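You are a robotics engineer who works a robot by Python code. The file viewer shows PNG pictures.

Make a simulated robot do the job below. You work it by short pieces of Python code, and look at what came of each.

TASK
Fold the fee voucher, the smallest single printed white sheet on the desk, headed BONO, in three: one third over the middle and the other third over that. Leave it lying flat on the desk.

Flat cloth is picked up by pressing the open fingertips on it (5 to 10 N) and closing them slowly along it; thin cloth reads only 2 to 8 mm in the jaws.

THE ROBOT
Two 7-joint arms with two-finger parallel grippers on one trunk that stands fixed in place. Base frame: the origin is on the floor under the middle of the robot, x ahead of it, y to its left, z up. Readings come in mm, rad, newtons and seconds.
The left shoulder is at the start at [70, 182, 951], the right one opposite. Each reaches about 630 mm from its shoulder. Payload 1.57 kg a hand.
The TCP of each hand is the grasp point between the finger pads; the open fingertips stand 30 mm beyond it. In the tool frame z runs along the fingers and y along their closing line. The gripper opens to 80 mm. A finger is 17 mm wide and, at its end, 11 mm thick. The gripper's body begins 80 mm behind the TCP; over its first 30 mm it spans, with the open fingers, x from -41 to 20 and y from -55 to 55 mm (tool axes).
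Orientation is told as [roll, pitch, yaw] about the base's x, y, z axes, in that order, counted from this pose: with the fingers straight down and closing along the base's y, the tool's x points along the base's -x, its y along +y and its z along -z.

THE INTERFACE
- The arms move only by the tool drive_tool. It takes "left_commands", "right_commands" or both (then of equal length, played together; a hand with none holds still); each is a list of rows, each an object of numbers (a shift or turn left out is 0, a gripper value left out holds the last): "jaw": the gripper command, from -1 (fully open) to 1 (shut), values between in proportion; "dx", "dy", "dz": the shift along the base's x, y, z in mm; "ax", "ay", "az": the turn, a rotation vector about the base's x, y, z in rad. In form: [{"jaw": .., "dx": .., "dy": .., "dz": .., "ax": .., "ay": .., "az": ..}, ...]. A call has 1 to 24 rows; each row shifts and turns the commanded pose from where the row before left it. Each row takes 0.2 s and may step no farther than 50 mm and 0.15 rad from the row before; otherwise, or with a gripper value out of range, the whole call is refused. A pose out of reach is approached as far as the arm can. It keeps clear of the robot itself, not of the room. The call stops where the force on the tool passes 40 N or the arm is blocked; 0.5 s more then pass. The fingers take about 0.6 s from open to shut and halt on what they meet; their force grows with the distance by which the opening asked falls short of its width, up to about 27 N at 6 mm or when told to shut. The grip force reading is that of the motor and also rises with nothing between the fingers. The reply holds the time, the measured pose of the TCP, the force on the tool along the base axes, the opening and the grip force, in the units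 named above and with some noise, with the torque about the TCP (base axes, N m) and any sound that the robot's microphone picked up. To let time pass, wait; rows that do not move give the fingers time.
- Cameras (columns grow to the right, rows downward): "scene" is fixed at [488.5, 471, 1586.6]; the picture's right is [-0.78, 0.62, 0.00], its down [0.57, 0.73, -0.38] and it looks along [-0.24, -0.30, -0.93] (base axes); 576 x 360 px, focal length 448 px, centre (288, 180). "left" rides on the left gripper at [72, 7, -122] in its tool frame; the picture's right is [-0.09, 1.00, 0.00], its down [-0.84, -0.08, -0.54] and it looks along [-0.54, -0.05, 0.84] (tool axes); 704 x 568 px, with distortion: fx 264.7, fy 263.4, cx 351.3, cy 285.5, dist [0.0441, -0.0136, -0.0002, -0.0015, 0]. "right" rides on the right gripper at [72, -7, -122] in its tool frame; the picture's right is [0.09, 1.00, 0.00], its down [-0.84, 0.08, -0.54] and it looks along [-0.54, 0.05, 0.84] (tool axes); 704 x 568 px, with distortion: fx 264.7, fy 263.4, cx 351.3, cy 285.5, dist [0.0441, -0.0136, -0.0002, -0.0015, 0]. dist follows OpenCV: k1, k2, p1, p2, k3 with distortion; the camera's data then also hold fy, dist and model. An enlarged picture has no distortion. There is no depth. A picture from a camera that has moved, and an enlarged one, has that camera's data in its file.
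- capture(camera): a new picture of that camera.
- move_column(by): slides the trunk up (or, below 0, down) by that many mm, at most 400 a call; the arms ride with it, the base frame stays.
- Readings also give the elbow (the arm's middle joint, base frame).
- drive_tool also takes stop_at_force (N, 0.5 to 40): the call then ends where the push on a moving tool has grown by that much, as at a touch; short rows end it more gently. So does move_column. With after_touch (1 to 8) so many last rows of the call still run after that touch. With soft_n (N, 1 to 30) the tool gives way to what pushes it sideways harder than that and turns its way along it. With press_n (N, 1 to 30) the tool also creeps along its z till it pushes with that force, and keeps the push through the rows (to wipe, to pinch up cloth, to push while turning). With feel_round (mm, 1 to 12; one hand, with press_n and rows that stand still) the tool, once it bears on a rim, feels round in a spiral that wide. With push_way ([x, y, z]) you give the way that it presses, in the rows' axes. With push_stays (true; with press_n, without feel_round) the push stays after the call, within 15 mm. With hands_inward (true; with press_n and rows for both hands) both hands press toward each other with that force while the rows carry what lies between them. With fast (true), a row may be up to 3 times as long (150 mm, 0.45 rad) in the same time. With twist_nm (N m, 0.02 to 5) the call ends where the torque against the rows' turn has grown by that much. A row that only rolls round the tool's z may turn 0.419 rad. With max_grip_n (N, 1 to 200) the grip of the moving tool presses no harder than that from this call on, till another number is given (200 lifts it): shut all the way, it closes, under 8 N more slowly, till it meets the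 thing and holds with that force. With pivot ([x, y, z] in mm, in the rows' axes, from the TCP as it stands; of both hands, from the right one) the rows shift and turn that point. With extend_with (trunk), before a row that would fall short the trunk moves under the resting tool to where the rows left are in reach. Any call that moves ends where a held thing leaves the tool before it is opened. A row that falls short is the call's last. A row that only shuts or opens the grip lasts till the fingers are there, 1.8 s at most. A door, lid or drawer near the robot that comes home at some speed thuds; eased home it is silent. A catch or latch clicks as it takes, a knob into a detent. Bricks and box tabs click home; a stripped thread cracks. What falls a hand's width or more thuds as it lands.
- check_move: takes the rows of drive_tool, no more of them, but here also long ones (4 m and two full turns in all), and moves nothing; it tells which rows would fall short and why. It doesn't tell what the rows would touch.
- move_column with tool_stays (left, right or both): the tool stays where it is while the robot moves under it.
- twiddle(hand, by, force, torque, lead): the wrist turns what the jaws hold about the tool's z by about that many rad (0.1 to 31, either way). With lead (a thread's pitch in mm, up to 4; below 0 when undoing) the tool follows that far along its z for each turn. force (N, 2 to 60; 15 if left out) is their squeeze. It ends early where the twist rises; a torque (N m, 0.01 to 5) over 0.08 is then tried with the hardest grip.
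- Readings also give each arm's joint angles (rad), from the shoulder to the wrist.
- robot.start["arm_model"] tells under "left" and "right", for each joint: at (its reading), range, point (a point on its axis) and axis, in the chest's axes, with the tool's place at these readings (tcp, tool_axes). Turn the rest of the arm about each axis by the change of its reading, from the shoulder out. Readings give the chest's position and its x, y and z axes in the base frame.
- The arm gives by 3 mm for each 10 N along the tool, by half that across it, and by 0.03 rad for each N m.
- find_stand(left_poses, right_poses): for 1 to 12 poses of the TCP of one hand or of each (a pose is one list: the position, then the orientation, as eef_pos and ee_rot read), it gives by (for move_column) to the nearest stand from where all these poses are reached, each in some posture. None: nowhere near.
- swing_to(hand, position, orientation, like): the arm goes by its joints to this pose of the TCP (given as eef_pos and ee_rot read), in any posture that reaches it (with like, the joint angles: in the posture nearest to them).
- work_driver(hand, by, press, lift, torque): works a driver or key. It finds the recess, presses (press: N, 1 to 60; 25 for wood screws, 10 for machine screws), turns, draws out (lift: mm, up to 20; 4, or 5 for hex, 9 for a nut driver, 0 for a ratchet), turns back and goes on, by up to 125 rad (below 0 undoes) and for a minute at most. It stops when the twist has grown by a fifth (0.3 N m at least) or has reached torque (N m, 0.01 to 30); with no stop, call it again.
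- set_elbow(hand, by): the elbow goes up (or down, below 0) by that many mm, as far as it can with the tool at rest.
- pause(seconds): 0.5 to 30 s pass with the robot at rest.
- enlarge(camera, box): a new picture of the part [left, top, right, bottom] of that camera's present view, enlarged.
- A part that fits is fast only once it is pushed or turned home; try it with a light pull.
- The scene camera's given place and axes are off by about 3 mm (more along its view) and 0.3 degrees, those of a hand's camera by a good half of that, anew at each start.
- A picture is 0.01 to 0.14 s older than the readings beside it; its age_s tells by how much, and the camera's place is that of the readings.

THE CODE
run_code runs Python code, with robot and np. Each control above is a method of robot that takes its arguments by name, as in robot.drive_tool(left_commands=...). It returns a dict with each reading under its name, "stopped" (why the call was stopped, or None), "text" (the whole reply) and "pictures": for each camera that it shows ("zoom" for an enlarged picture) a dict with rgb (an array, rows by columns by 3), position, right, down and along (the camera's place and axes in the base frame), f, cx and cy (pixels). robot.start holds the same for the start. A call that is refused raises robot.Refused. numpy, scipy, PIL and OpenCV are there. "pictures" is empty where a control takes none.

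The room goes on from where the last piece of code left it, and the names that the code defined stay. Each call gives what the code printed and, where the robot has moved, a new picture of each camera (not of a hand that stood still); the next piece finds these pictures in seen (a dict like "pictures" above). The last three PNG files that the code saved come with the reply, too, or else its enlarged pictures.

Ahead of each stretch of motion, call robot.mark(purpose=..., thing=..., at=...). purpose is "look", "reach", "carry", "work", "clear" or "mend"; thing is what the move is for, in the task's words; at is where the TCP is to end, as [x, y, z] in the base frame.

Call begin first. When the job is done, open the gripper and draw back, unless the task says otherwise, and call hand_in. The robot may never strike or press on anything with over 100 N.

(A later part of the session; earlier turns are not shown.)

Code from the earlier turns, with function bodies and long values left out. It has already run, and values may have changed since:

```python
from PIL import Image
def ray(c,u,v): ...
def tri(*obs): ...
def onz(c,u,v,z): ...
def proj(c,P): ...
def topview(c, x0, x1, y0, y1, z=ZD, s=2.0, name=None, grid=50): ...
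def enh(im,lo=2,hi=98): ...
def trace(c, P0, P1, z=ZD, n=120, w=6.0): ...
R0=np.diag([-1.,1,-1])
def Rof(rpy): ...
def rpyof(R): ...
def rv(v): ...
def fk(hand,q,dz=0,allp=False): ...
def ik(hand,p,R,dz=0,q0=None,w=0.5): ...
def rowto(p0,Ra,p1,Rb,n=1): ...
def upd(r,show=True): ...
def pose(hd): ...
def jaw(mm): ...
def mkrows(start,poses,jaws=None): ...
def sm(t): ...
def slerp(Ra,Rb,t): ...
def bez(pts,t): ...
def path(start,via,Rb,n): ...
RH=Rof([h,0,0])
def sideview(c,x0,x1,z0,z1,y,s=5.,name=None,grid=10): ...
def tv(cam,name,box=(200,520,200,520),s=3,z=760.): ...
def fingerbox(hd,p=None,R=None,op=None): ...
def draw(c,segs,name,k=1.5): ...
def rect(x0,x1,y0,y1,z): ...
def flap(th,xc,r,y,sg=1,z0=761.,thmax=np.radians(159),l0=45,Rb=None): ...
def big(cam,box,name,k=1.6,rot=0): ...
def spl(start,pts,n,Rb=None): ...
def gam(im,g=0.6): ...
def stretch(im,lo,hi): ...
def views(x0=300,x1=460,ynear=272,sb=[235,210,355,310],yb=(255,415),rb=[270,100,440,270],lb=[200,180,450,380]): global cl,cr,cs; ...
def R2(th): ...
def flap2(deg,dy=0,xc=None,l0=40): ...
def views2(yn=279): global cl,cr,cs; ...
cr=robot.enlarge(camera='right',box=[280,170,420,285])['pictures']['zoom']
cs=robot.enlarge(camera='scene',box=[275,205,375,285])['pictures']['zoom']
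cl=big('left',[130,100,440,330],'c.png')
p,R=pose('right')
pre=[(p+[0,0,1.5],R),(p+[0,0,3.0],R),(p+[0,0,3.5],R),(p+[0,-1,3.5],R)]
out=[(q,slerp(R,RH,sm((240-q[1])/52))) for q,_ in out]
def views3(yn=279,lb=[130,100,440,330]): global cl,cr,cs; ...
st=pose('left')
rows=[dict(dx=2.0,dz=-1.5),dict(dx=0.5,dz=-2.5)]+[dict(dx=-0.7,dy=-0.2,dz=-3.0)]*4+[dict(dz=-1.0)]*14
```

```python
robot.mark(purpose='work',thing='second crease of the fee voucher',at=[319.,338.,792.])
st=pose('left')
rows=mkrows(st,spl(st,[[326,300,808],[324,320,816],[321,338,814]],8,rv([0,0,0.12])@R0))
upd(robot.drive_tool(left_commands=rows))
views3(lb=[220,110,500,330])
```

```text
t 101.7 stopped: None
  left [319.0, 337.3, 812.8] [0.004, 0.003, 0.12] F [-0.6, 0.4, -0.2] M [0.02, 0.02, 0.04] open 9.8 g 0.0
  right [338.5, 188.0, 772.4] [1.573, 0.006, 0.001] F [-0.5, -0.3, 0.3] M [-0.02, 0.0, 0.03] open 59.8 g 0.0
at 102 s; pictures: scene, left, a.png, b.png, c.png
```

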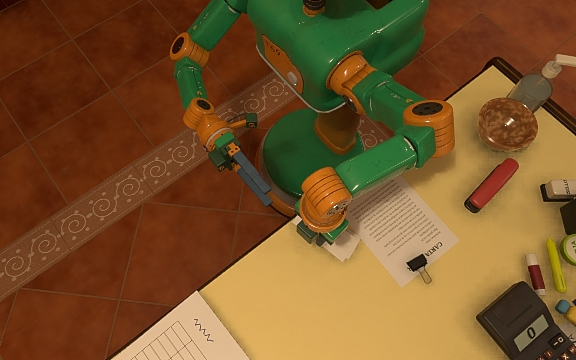

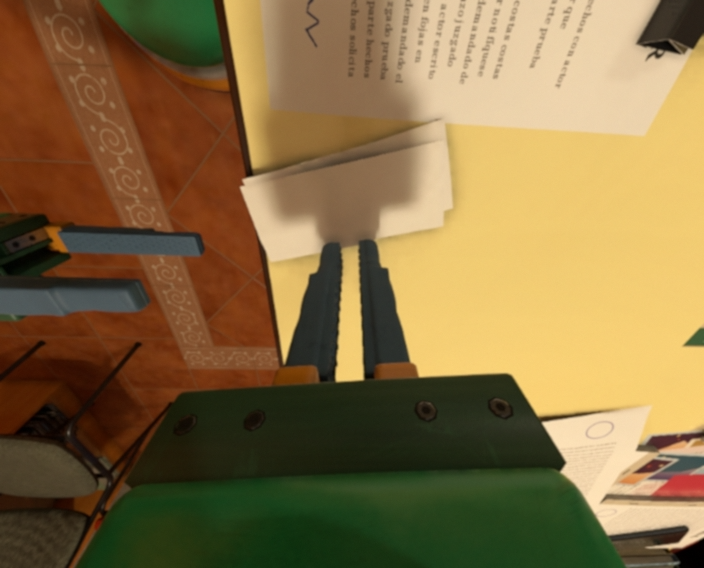

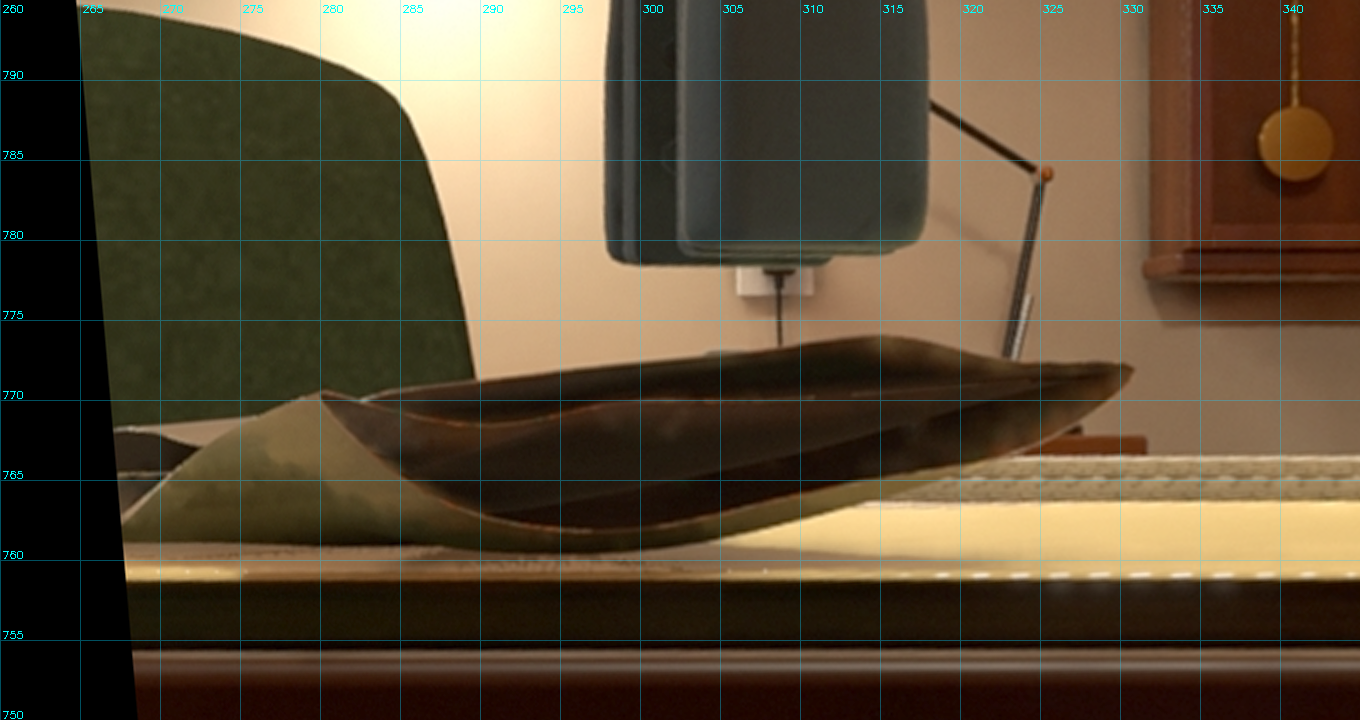

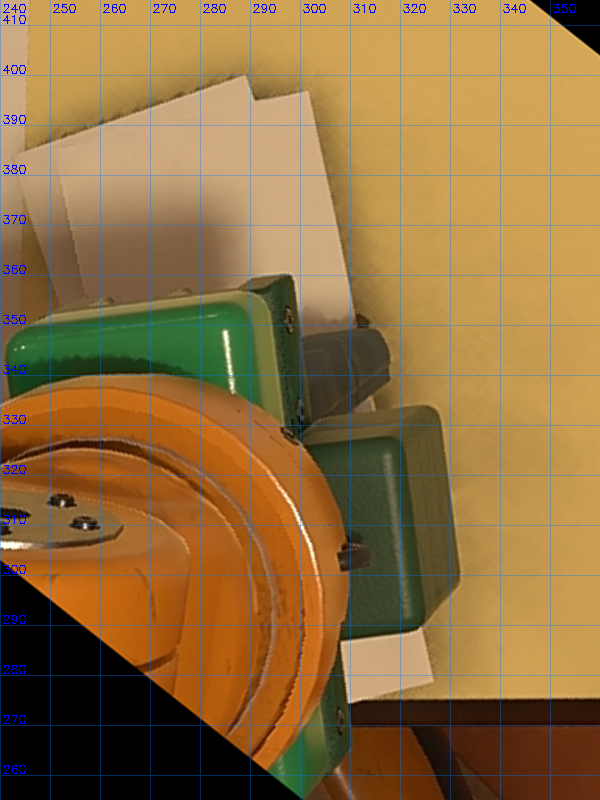

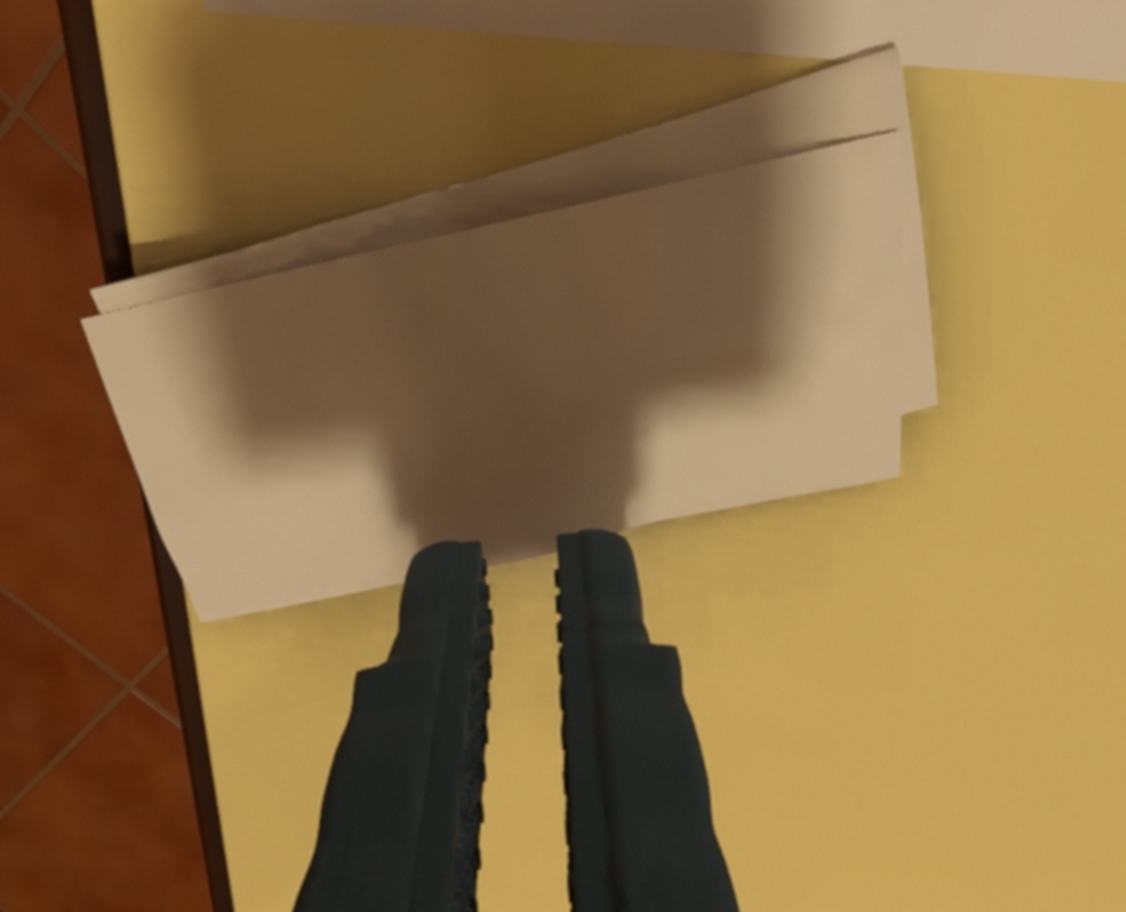

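```python
st=pose('left')
rows=mkrows(st,spl(st,[[315,338.3,808],[314,338.5,796]],6,rv([0,0,0.22])@R0))+[dict(dz=-1.0)]*14
upd(robot.drive_tool(left_commands=rows,stop_at_force=20))
def views4(x0=240,x1=345,yn=279,rb=[290,90,440,235],lb=[220,110,500,330],sb=[275,205,375,285],tb=(230,360,255,415)):
    global cr,cs,cl
    cr=robot.enlarge(camera='right',box=rb)['pictures']['zoom']
    Image.fromarray(gam(sideview(cr,x0,x1,750,795,yn,s=13,grid=5),0.8)).save('a.png')
    cs=robot.enlarge(camera='scene',box=sb)['pictures']['zoom']
    topview(cs,*tb,z=762,s=5,name='b.png',grid=10)
    cl=big('left',lb,'c.png')
views4()
```

```text
t 106.2 stopped: stopped in row 20 (left hand): the force on the tool changed by as much as was asked; the commanded pose now lies on the row's line, as far along as the tool got
  left [314.8, 338.2, 791.7] [-0.002, -0.004, 0.217] F [0.4, 0.6, 1.8] M [0.05, 0.02, -0.04] open 9.9 g 0.1
  right [338.4, 187.8, 772.4] [1.573, 0.006, -0.001] F [0.3, -0.8, 0.2] M [0.0, 0.01, 0.01] open 59.8 g 0.0
at 106 s; pictures: scene, left, a.png, b.png, c.png
```

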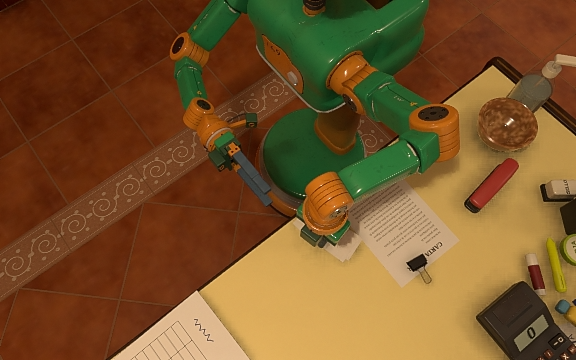

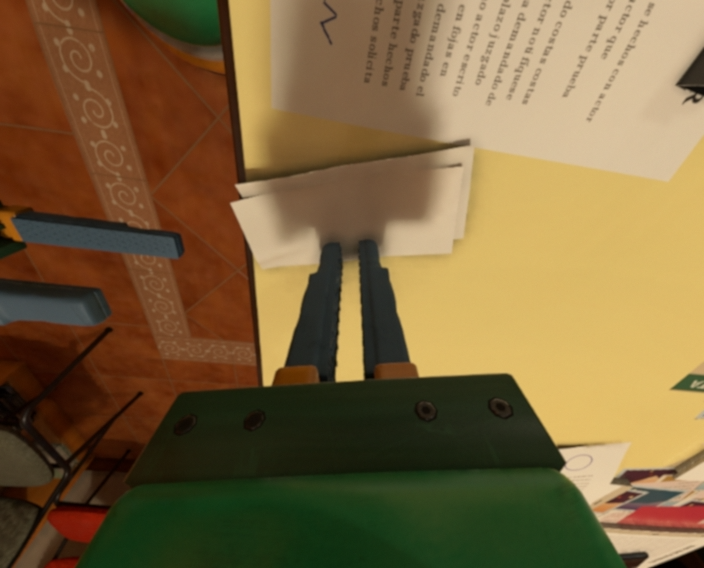

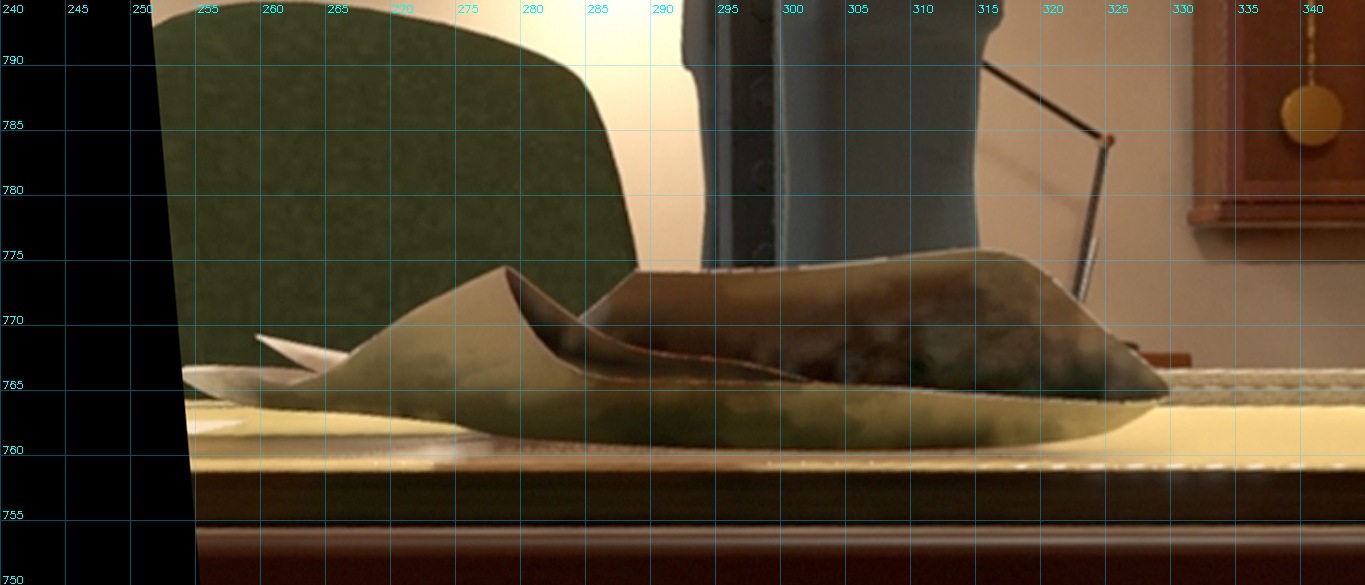

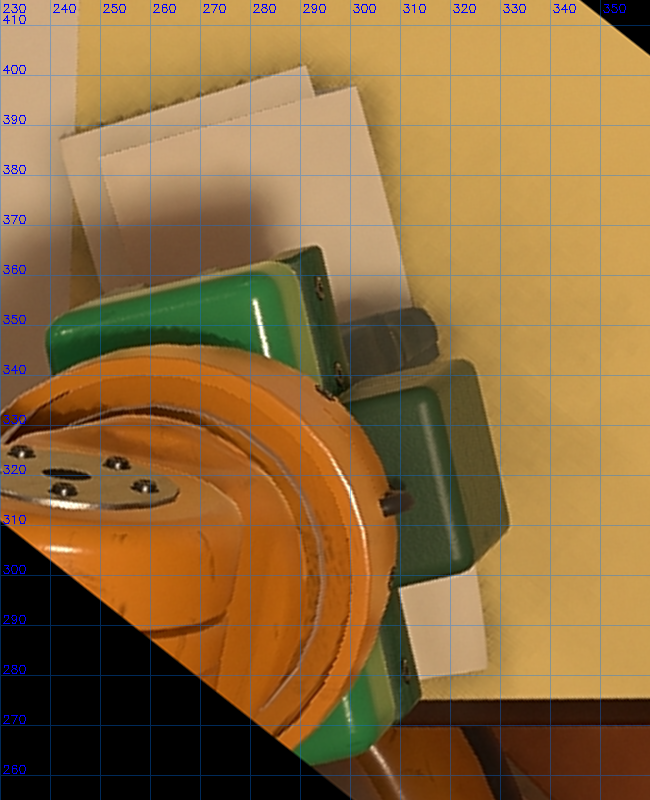

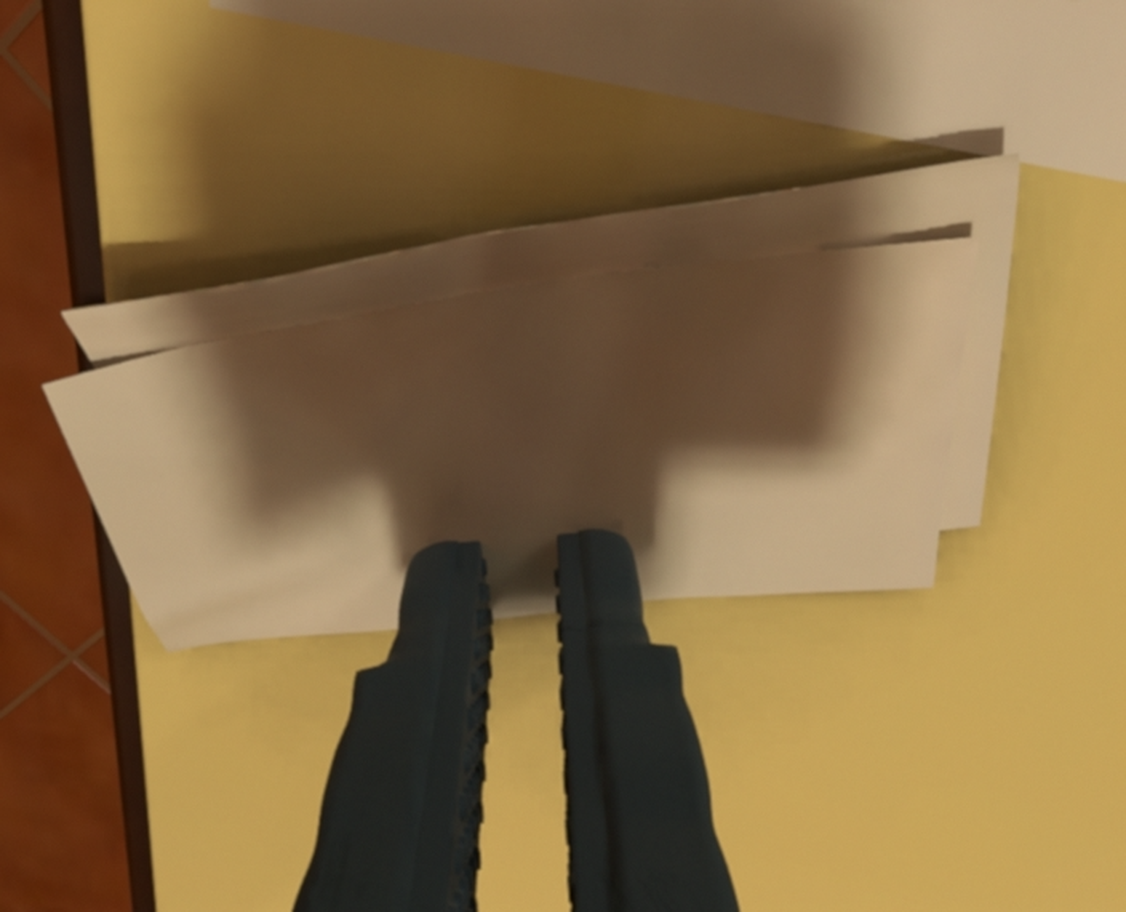

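```python
robot.mark(purpose='carry',thing='folded fee voucher',at=[345.,378.,791.])
p,R=pose('left')
n=10
ps=[(p+np.array([30,40,0])*sm(i/n),rv([0,0,-0.25*sm(i/n)])@R) for i in range(1,n+1)]
upd(robot.drive_tool(left_commands=[{}]*2+mkrows((p,R),ps),press_n=5))
robot.mark(purpose='clear',thing='folded fee voucher',at=[345.,378.,822.])
upd(robot.drive_tool(left_commands=[dict(dz=d) for d in (2,3,5,7,8,6)]))
views4(270,370,318,rb=[300,115,420,225],lb=[220,110,500,330],sb=[275,220,375,300],tb=(270,380,300,460))
```

```text
t 109.0 stopped: None
  left [343.7, 378.8, 790.7] [-0.001, -0.003, -0.028] F [-0.5, -0.6, 3.3] M [-0.02, -0.02, 0.0] open 9.8 g 0.5
  right [338.3, 187.7, 772.6] [1.573, 0.006, 0.001] F [0.3, -0.3, 0.6] M [-0.01, 0.02, -0.03] open 59.8 g 0.1
t 110.5 stopped: None
  left [343.8, 378.8, 819.5] [-0.003, -0.005, -0.03] F [0.4, 0.0, -0.1] M [0.01, 0.0, -0.02] open 9.8 g 0.0
  right [338.5, 187.9, 772.4] [1.573, 0.006, 0.001] F [0.1, 0.0, -0.6] M [0.02, -0.02, 0.02] open 59.8 g 0.3
at 111 s; pictures: scene, left, a.png, b.png, c.png
```

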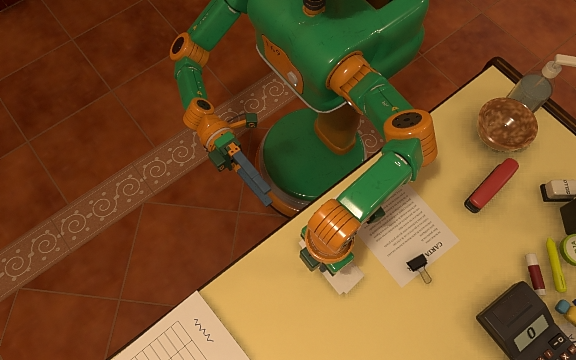

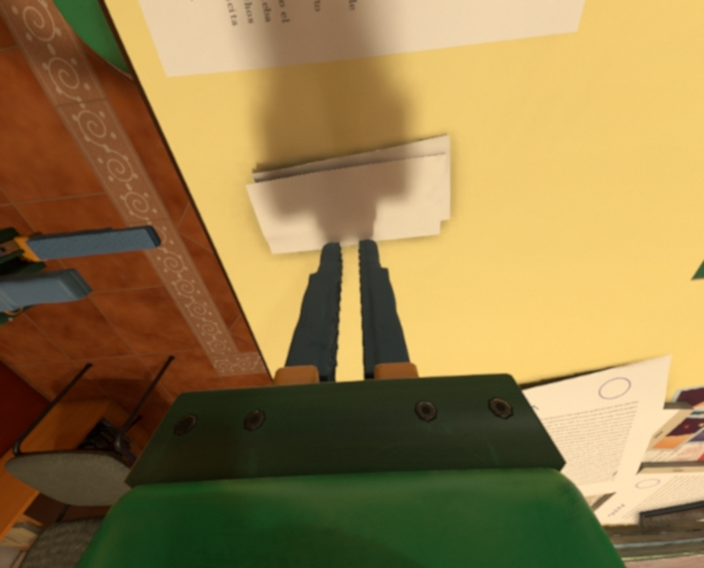

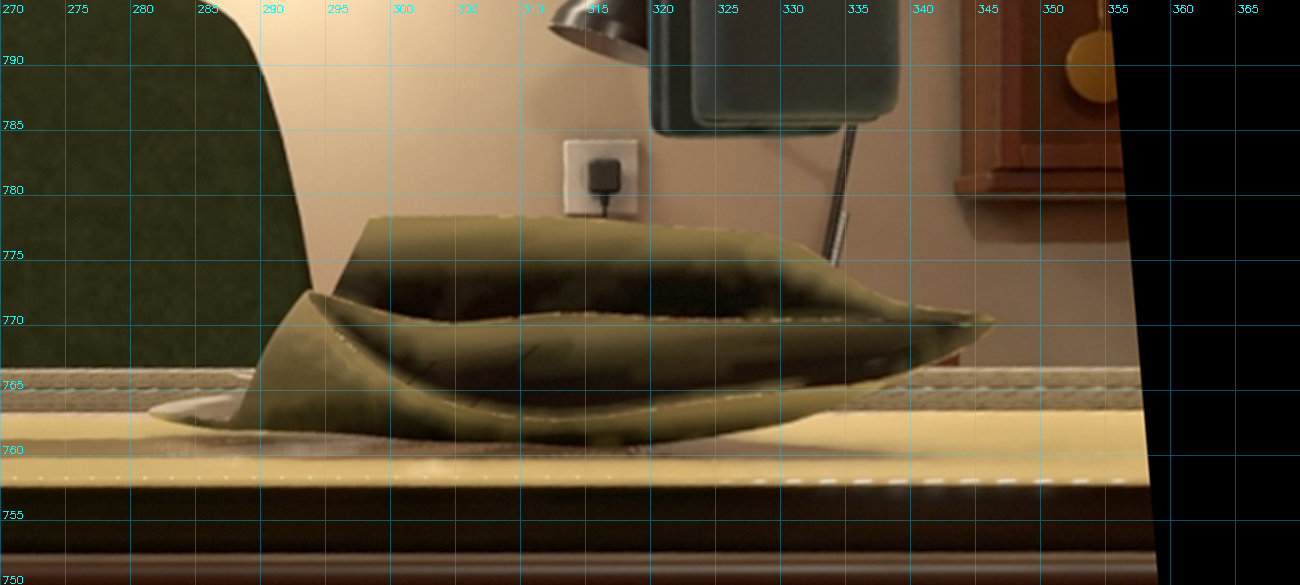

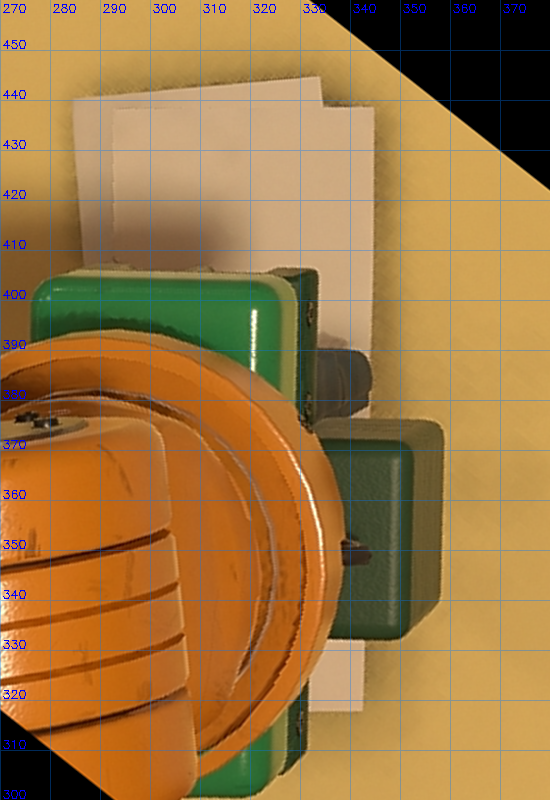

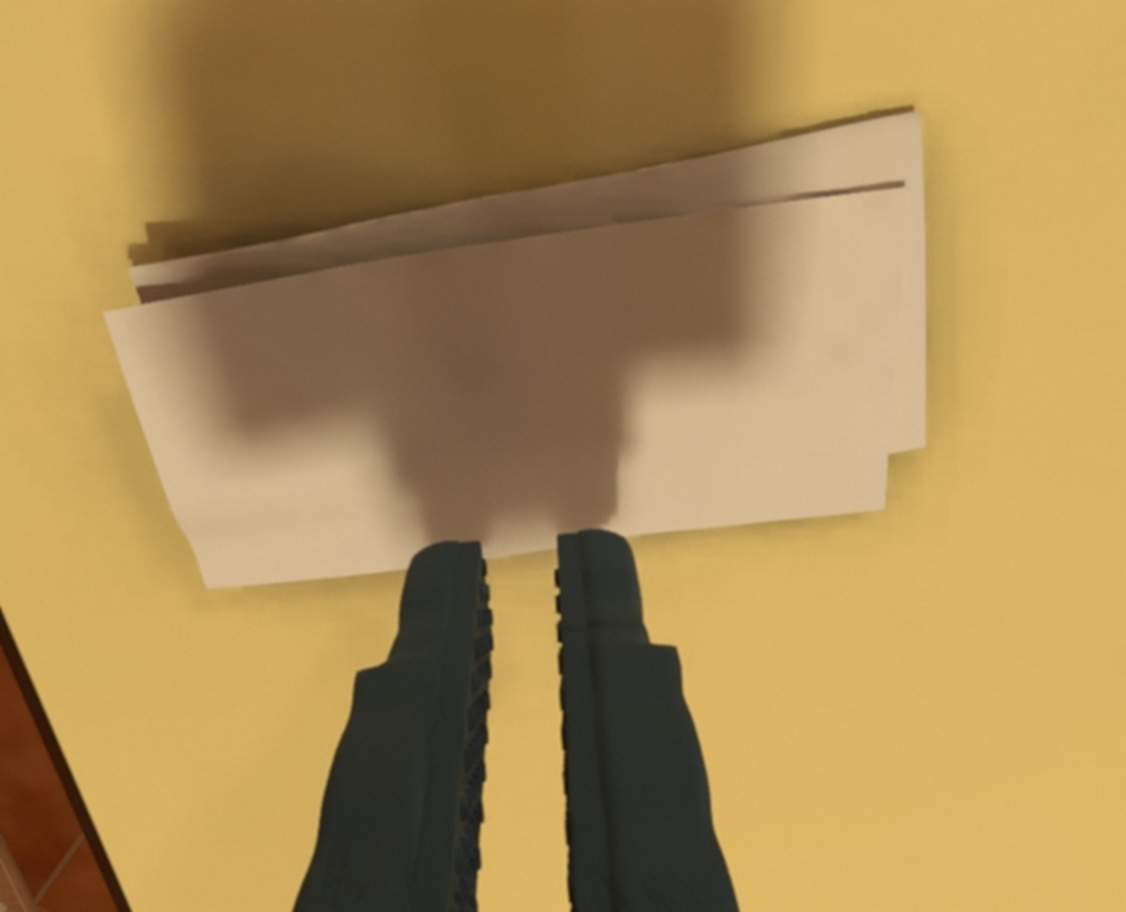

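```python
robot.mark(purpose='work',thing='second crease of the fee voucher',at=[340.5,333.,791.])
st=pose('left')
rows=mkrows(st,spl(st,[[342,355,820],[341,335,815],[340.5,333,803],[340.5,333,794]],10))
upd(robot.drive_tool(left_commands=rows))
upd(robot.drive_tool(left_commands=[{}]*9,press_n=28))
V=dict(x0=270,x1=370,yn=318,rb=[300,115,420,225],lb=[250,110,530,330],sb=[275,220,375,300],tb=(270,380,300,460))
views4(**V);Image.open('a.png').save('pressed.png')
upd(robot.drive_tool(left_commands=[dict(dz=d) for d in (3,3,3,3,4,6,7,5)]))
views4(**V)
Image.fromarray(np.vstack([np.array(Image.open('pressed.png')),np.array(Image.open('a.png'))])).save('a.png')
```

```text
t 112.8 stopped: None
  left [340.7, 332.4, 796.6] [-0.003, -0.003, -0.028] F [-0.7, -0.4, 0.9] M [-0.03, 0.01, 0.0] open 9.8 g 0.1
  right [338.5, 188.0, 772.3] [1.573, 0.006, 0.001] F [-0.2, -0.2, 0.1] M [-0.02, 0.02, -0.02] open 59.8 g 0.1
t 114.8 stopped: None
  left [340.7, 330.6, 790.2] [0.009, -0.013, -0.03] F [4.4, 3.0, 27.6] M [0.19, 0.02, -0.03] open 9.8 g 0.1
  right [335.6, 186.3, 773.4] [1.573, 0.006, 0.001] F [0.4, 0.5, 0.1] M [-0.02, -0.01, 0.03] open 59.8 g 0.1
t 116.7 stopped: None
  left [340.3, 332.3, 813.8] [-0.006, 0.0, -0.029] F [-0.8, -0.7, -0.4] M [-0.02, 0.01, 0.02] open 9.8 g 0.1
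  right [339.0, 188.8, 773.1] [1.572, 0.007, 0.001] F [0.1, 0.1, -0.6] M [0.03, 0.01, 0.02] open 59.8 g 0.0
at 117 s; pictures: scene, left, b.png, c.png, a.png
```

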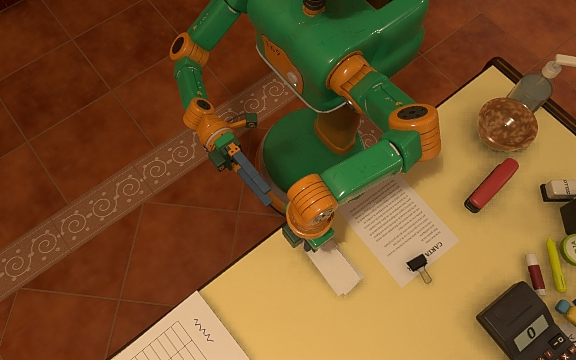

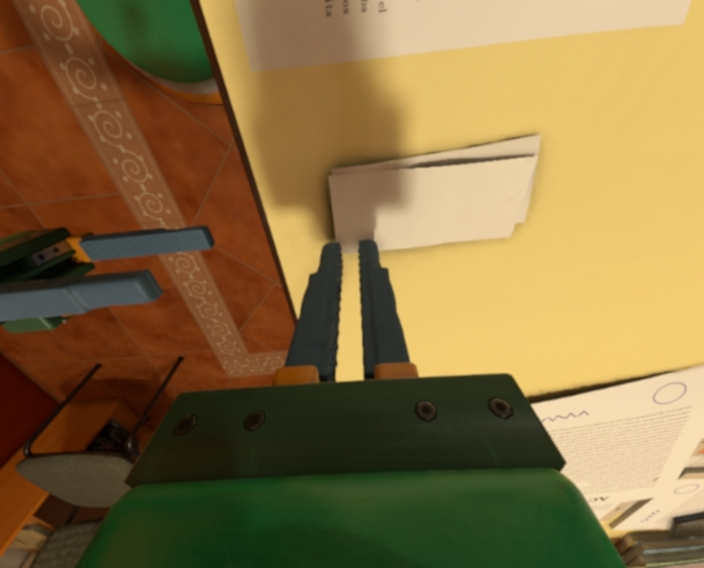

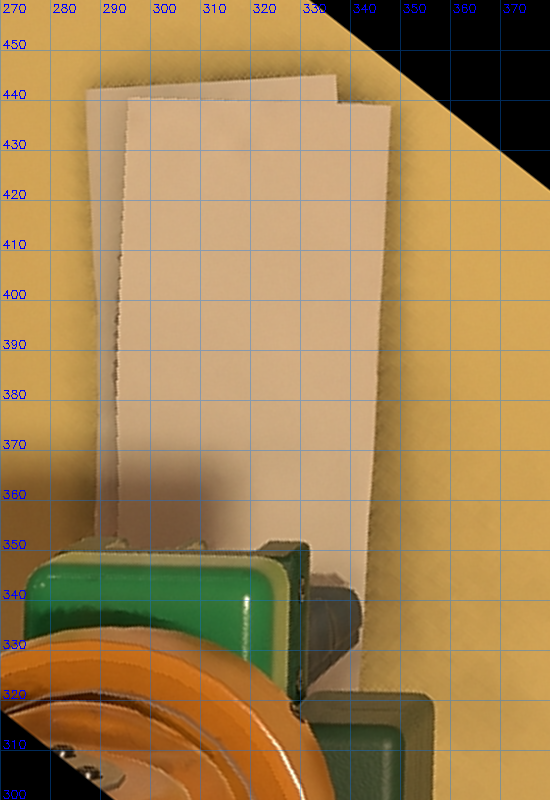

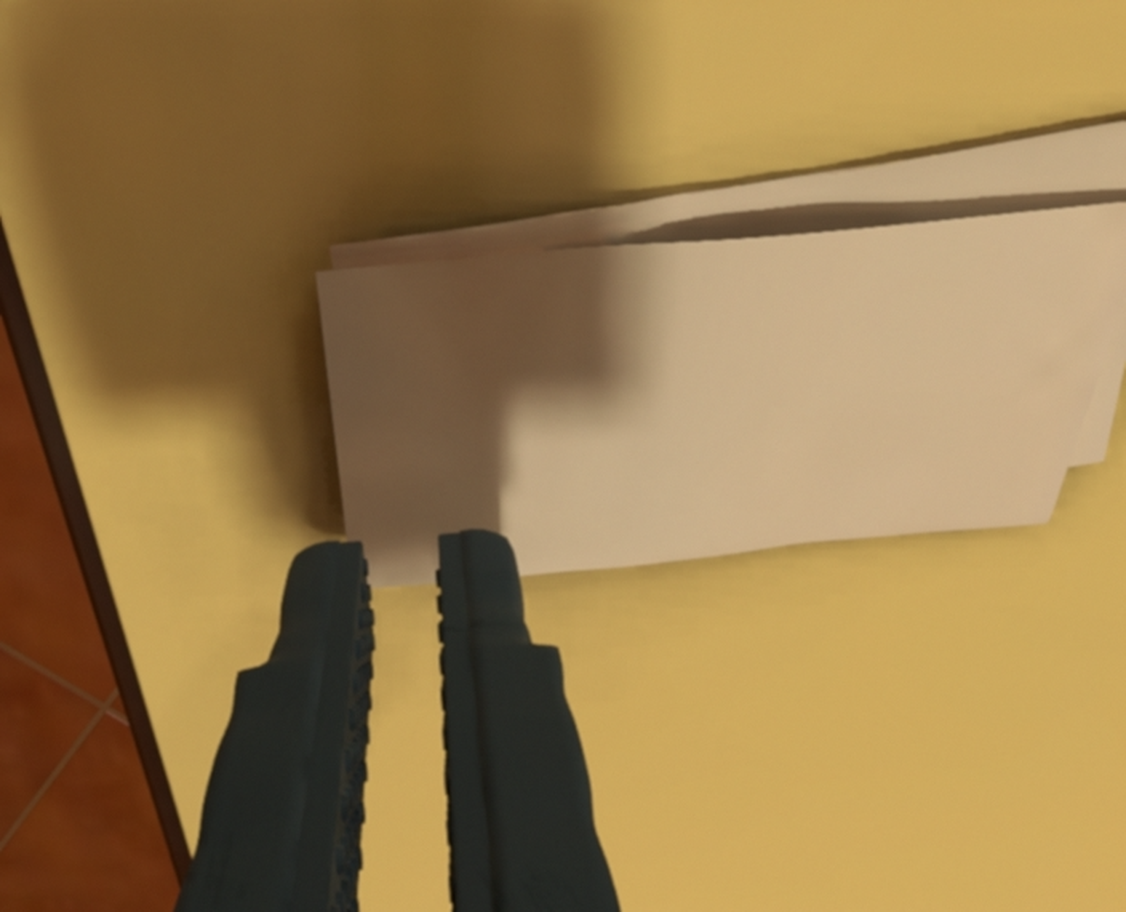

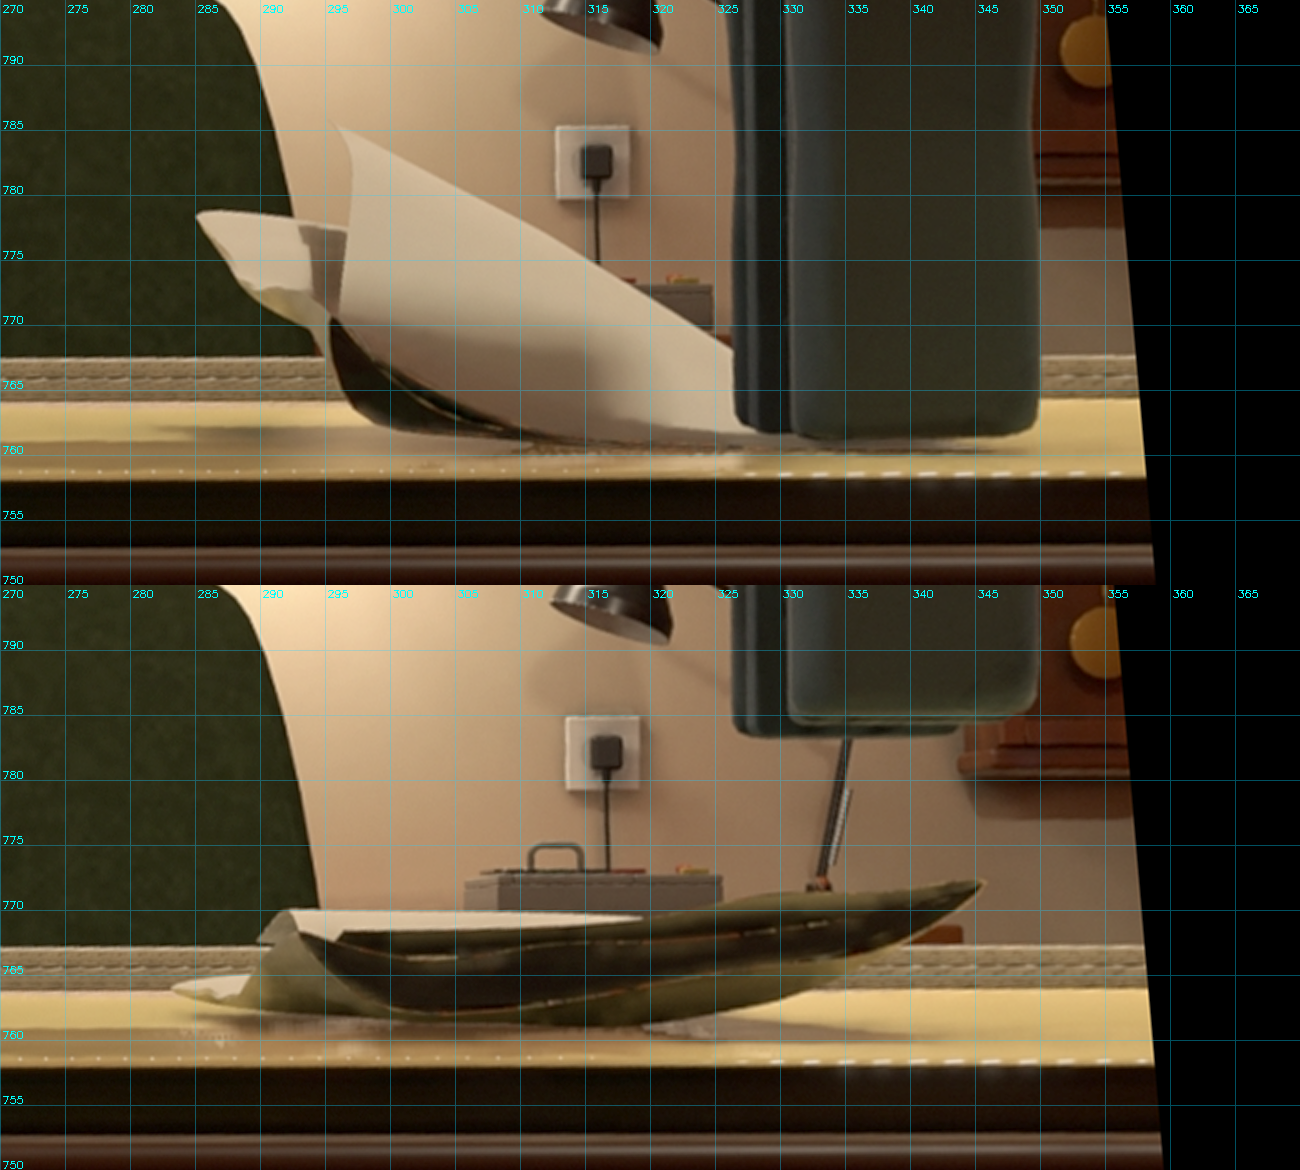

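```python
robot.mark(purpose='work',thing='first crease of the fee voucher',at=[298.,336.,791.])
st=pose('left')
rows=mkrows(st,spl(st,[[320,334,815],[301,336,811],[298,336,801],[298,336,794]],9,R0))
upd(robot.drive_tool(left_commands=rows))
upd(robot.drive_tool(left_commands=[{}]*9,press_n=28))
V['lb']=[250,170,530,390]
views4(**V);Image.open('a.png').save('pressed.png')
upd(robot.drive_tool(left_commands=[dict(dz=d) for d in (3,3,3,3,4,6,7,5)]))
views4(**V)
Image.fromarray(np.vstack([np.array(Image.open('pressed.png')),np.array(Image.open('a.png'))])).save('a.png')
```

```text
t 119.0 stopped: None
  left [298.2, 336.3, 793.3] [-0.001, -0.001, 0.003] F [0.3, 0.1, -0.9] M [0.02, 0.01, 0.0] open 9.8 g 0.0
  right [338.9, 188.8, 772.9] [1.572, 0.007, 0.001] F [0.1, 0.3, 0.0] M [0.02, 0.01, 0.02] open 59.8 g 0.1
t 121.1 stopped: None
  left [298.6, 336.8, 790.6] [0.004, -0.016, 0.001] F [2.9, 3.6, 26.7] M [0.16, -0.15, 0.0] open 9.8 g 0.1
  right [336.8, 186.8, 774.0] [1.574, 0.004, -0.001] F [0.3, 0.5, -0.3] M [0.03, 0.02, 0.0] open 59.8 g 0.1
t 123.1 stopped: None
  left [299.1, 335.8, 815.3] [0.003, -0.003, 0.001] F [-0.6, 0.6, 0.3] M [-0.02, 0.0, -0.02] open 9.8 g 0.1
  right [337.3, 188.8, 772.1] [1.573, 0.006, 0.0] F [-0.2, 0.0, -0.2] M [0.0, 0.05, 0.02] open 59.8 g 0.0
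at 123 s; pictures: scene, left, b.png, c.png, a.png
```

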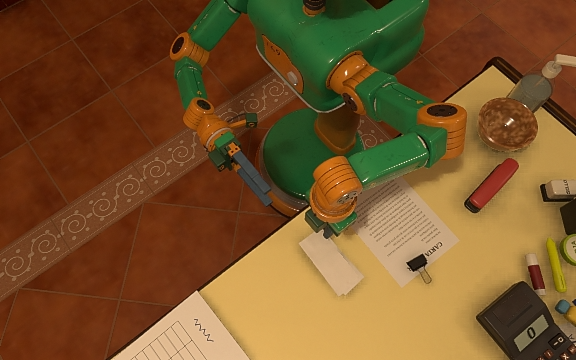

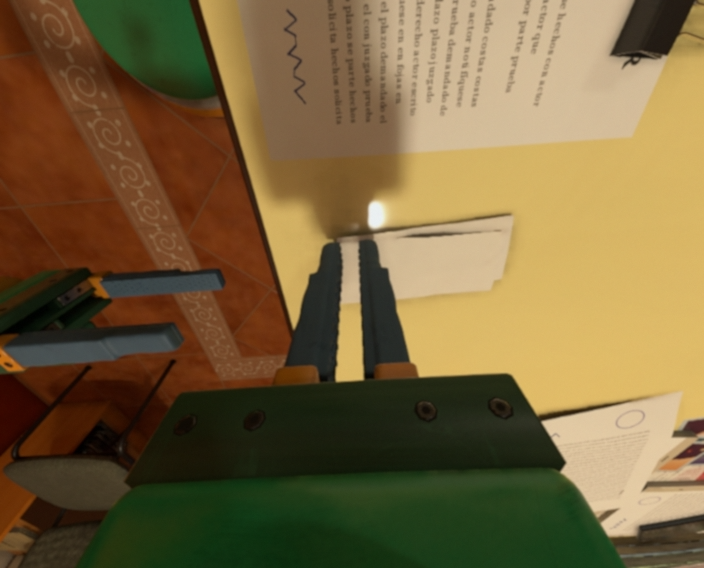

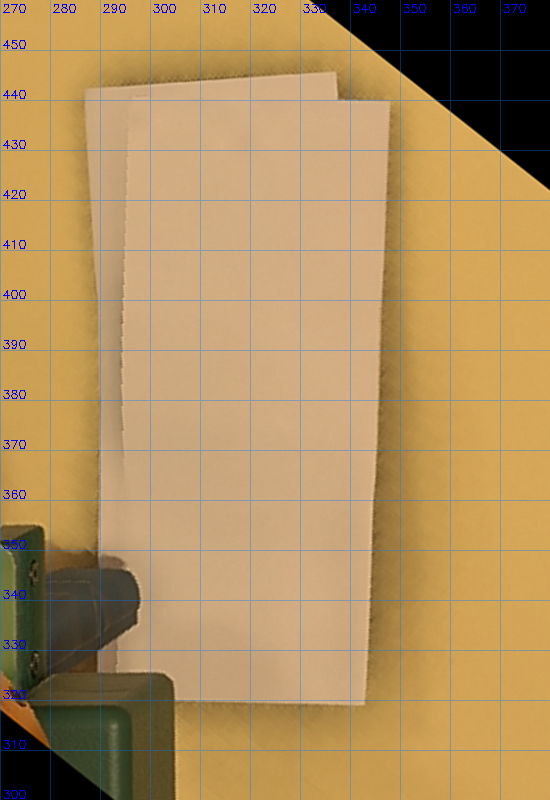

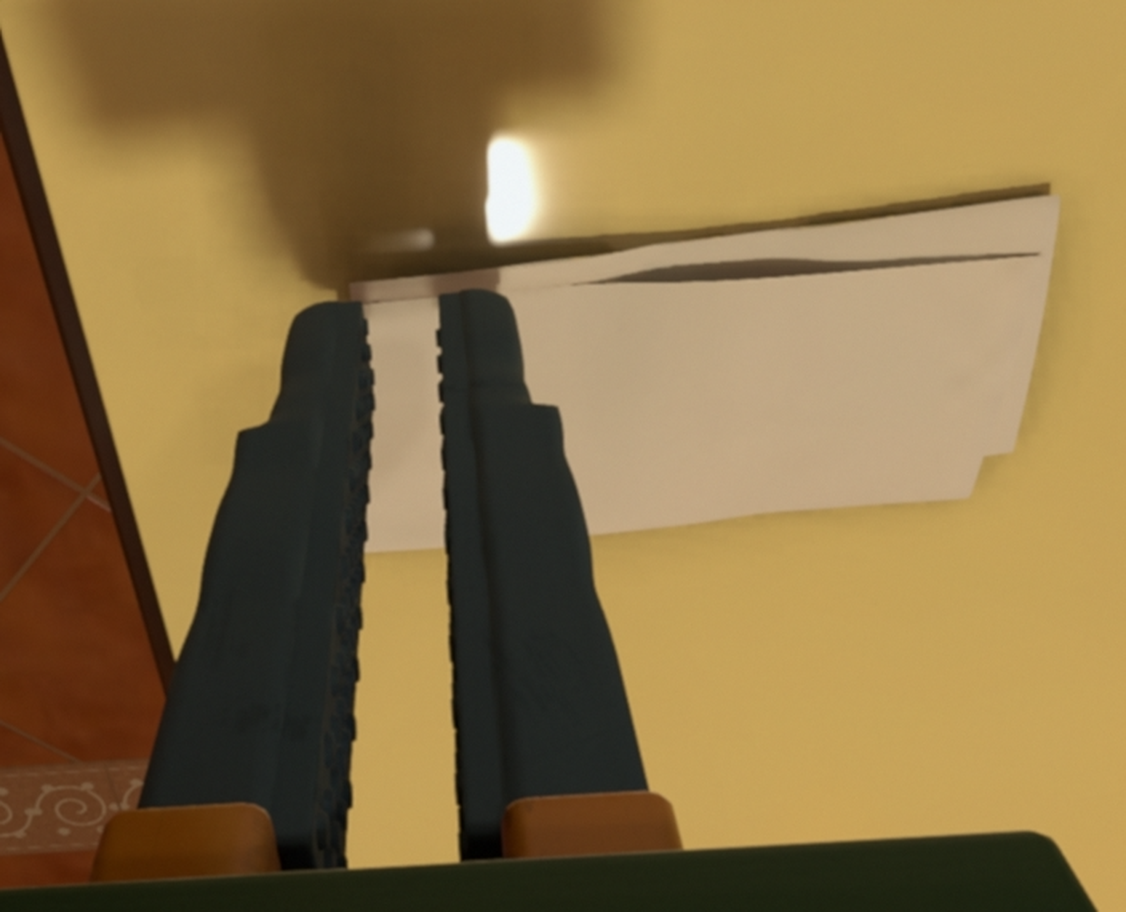

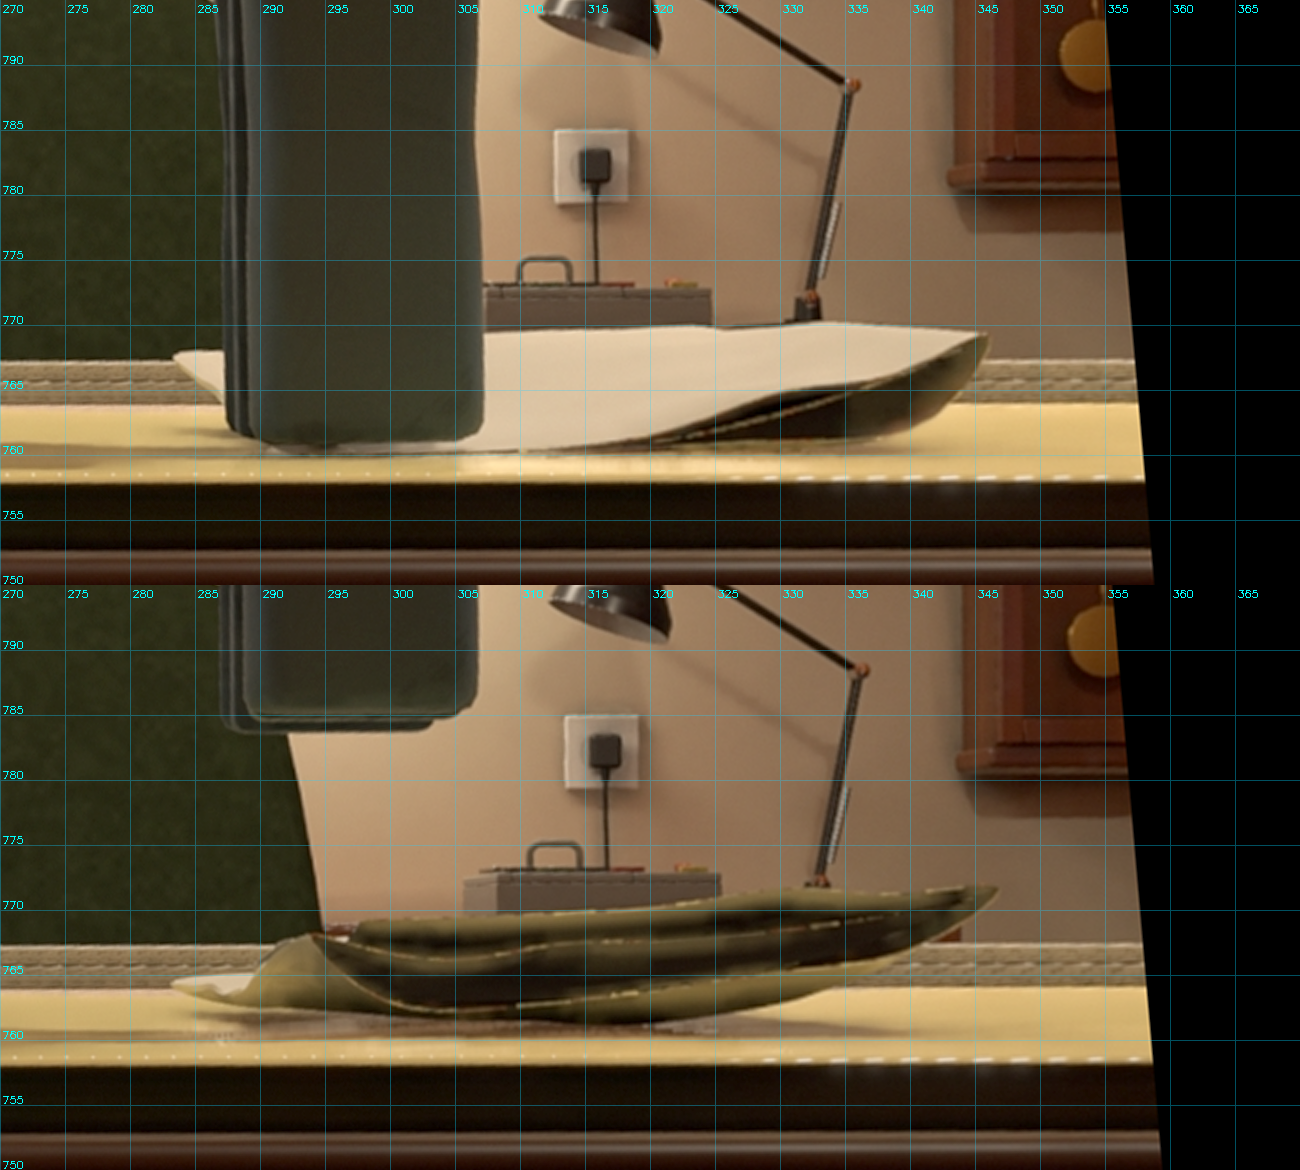

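```python
robot.mark(purpose='clear',thing='folded fee voucher',at=[270.,305.,905.])
st=pose('left');n=9
lrows=mkrows(st,path(st,[[298,335,870],[270,305,905]],R0,n),-1.0)
sr=pose('right')
rrows=mkrows(sr,path(sr,[sr[0]+[0,-40,0]],sr[1],n),-1.0)
upd(robot.drive_tool(left_commands=lrows,right_commands=rrows))
upd(robot.pause(seconds=3))
V['lb']=[300,150,560,360]
views4(**V)
sc=robot.capture(camera='scene')['pictures']['scene']
Image.fromarray(np.vstack([robot.start['pictures']['scene']['rgb'],sc['rgb']])).resize((1008,1260),Image.LANCZOS).save('c.png')
```

```text
t 125.4 stopped: None
  left [270.8, 305.7, 904.5] [0.001, -0.002, 0.001] F [-0.4, 0.2, 0.3] M [-0.01, 0.01, -0.01] open 79.8 g 0.2
  right [337.3, 149.7, 772.4] [1.573, 0.006, 0.0] F [0.4, -0.7, 0.2] M [-0.03, 0.0, 0.01] open 80.0 g 0.0
t 128.4 stopped: None
  left [270.9, 305.8, 904.3] [0.001, 0.0, 0.001] F [-0.4, 0.3, -0.2] M [0.01, 0.01, 0.03] open 79.8 g 0.0
  right [337.3, 149.8, 772.3] [1.573, 0.006, 0.0] F [1.0, 0.4, 0.1] M [0.02, -0.02, 0.01] open 80.0 g 0.0
at 128 s; pictures: scene, right, left, a.png, b.png, c.png
```

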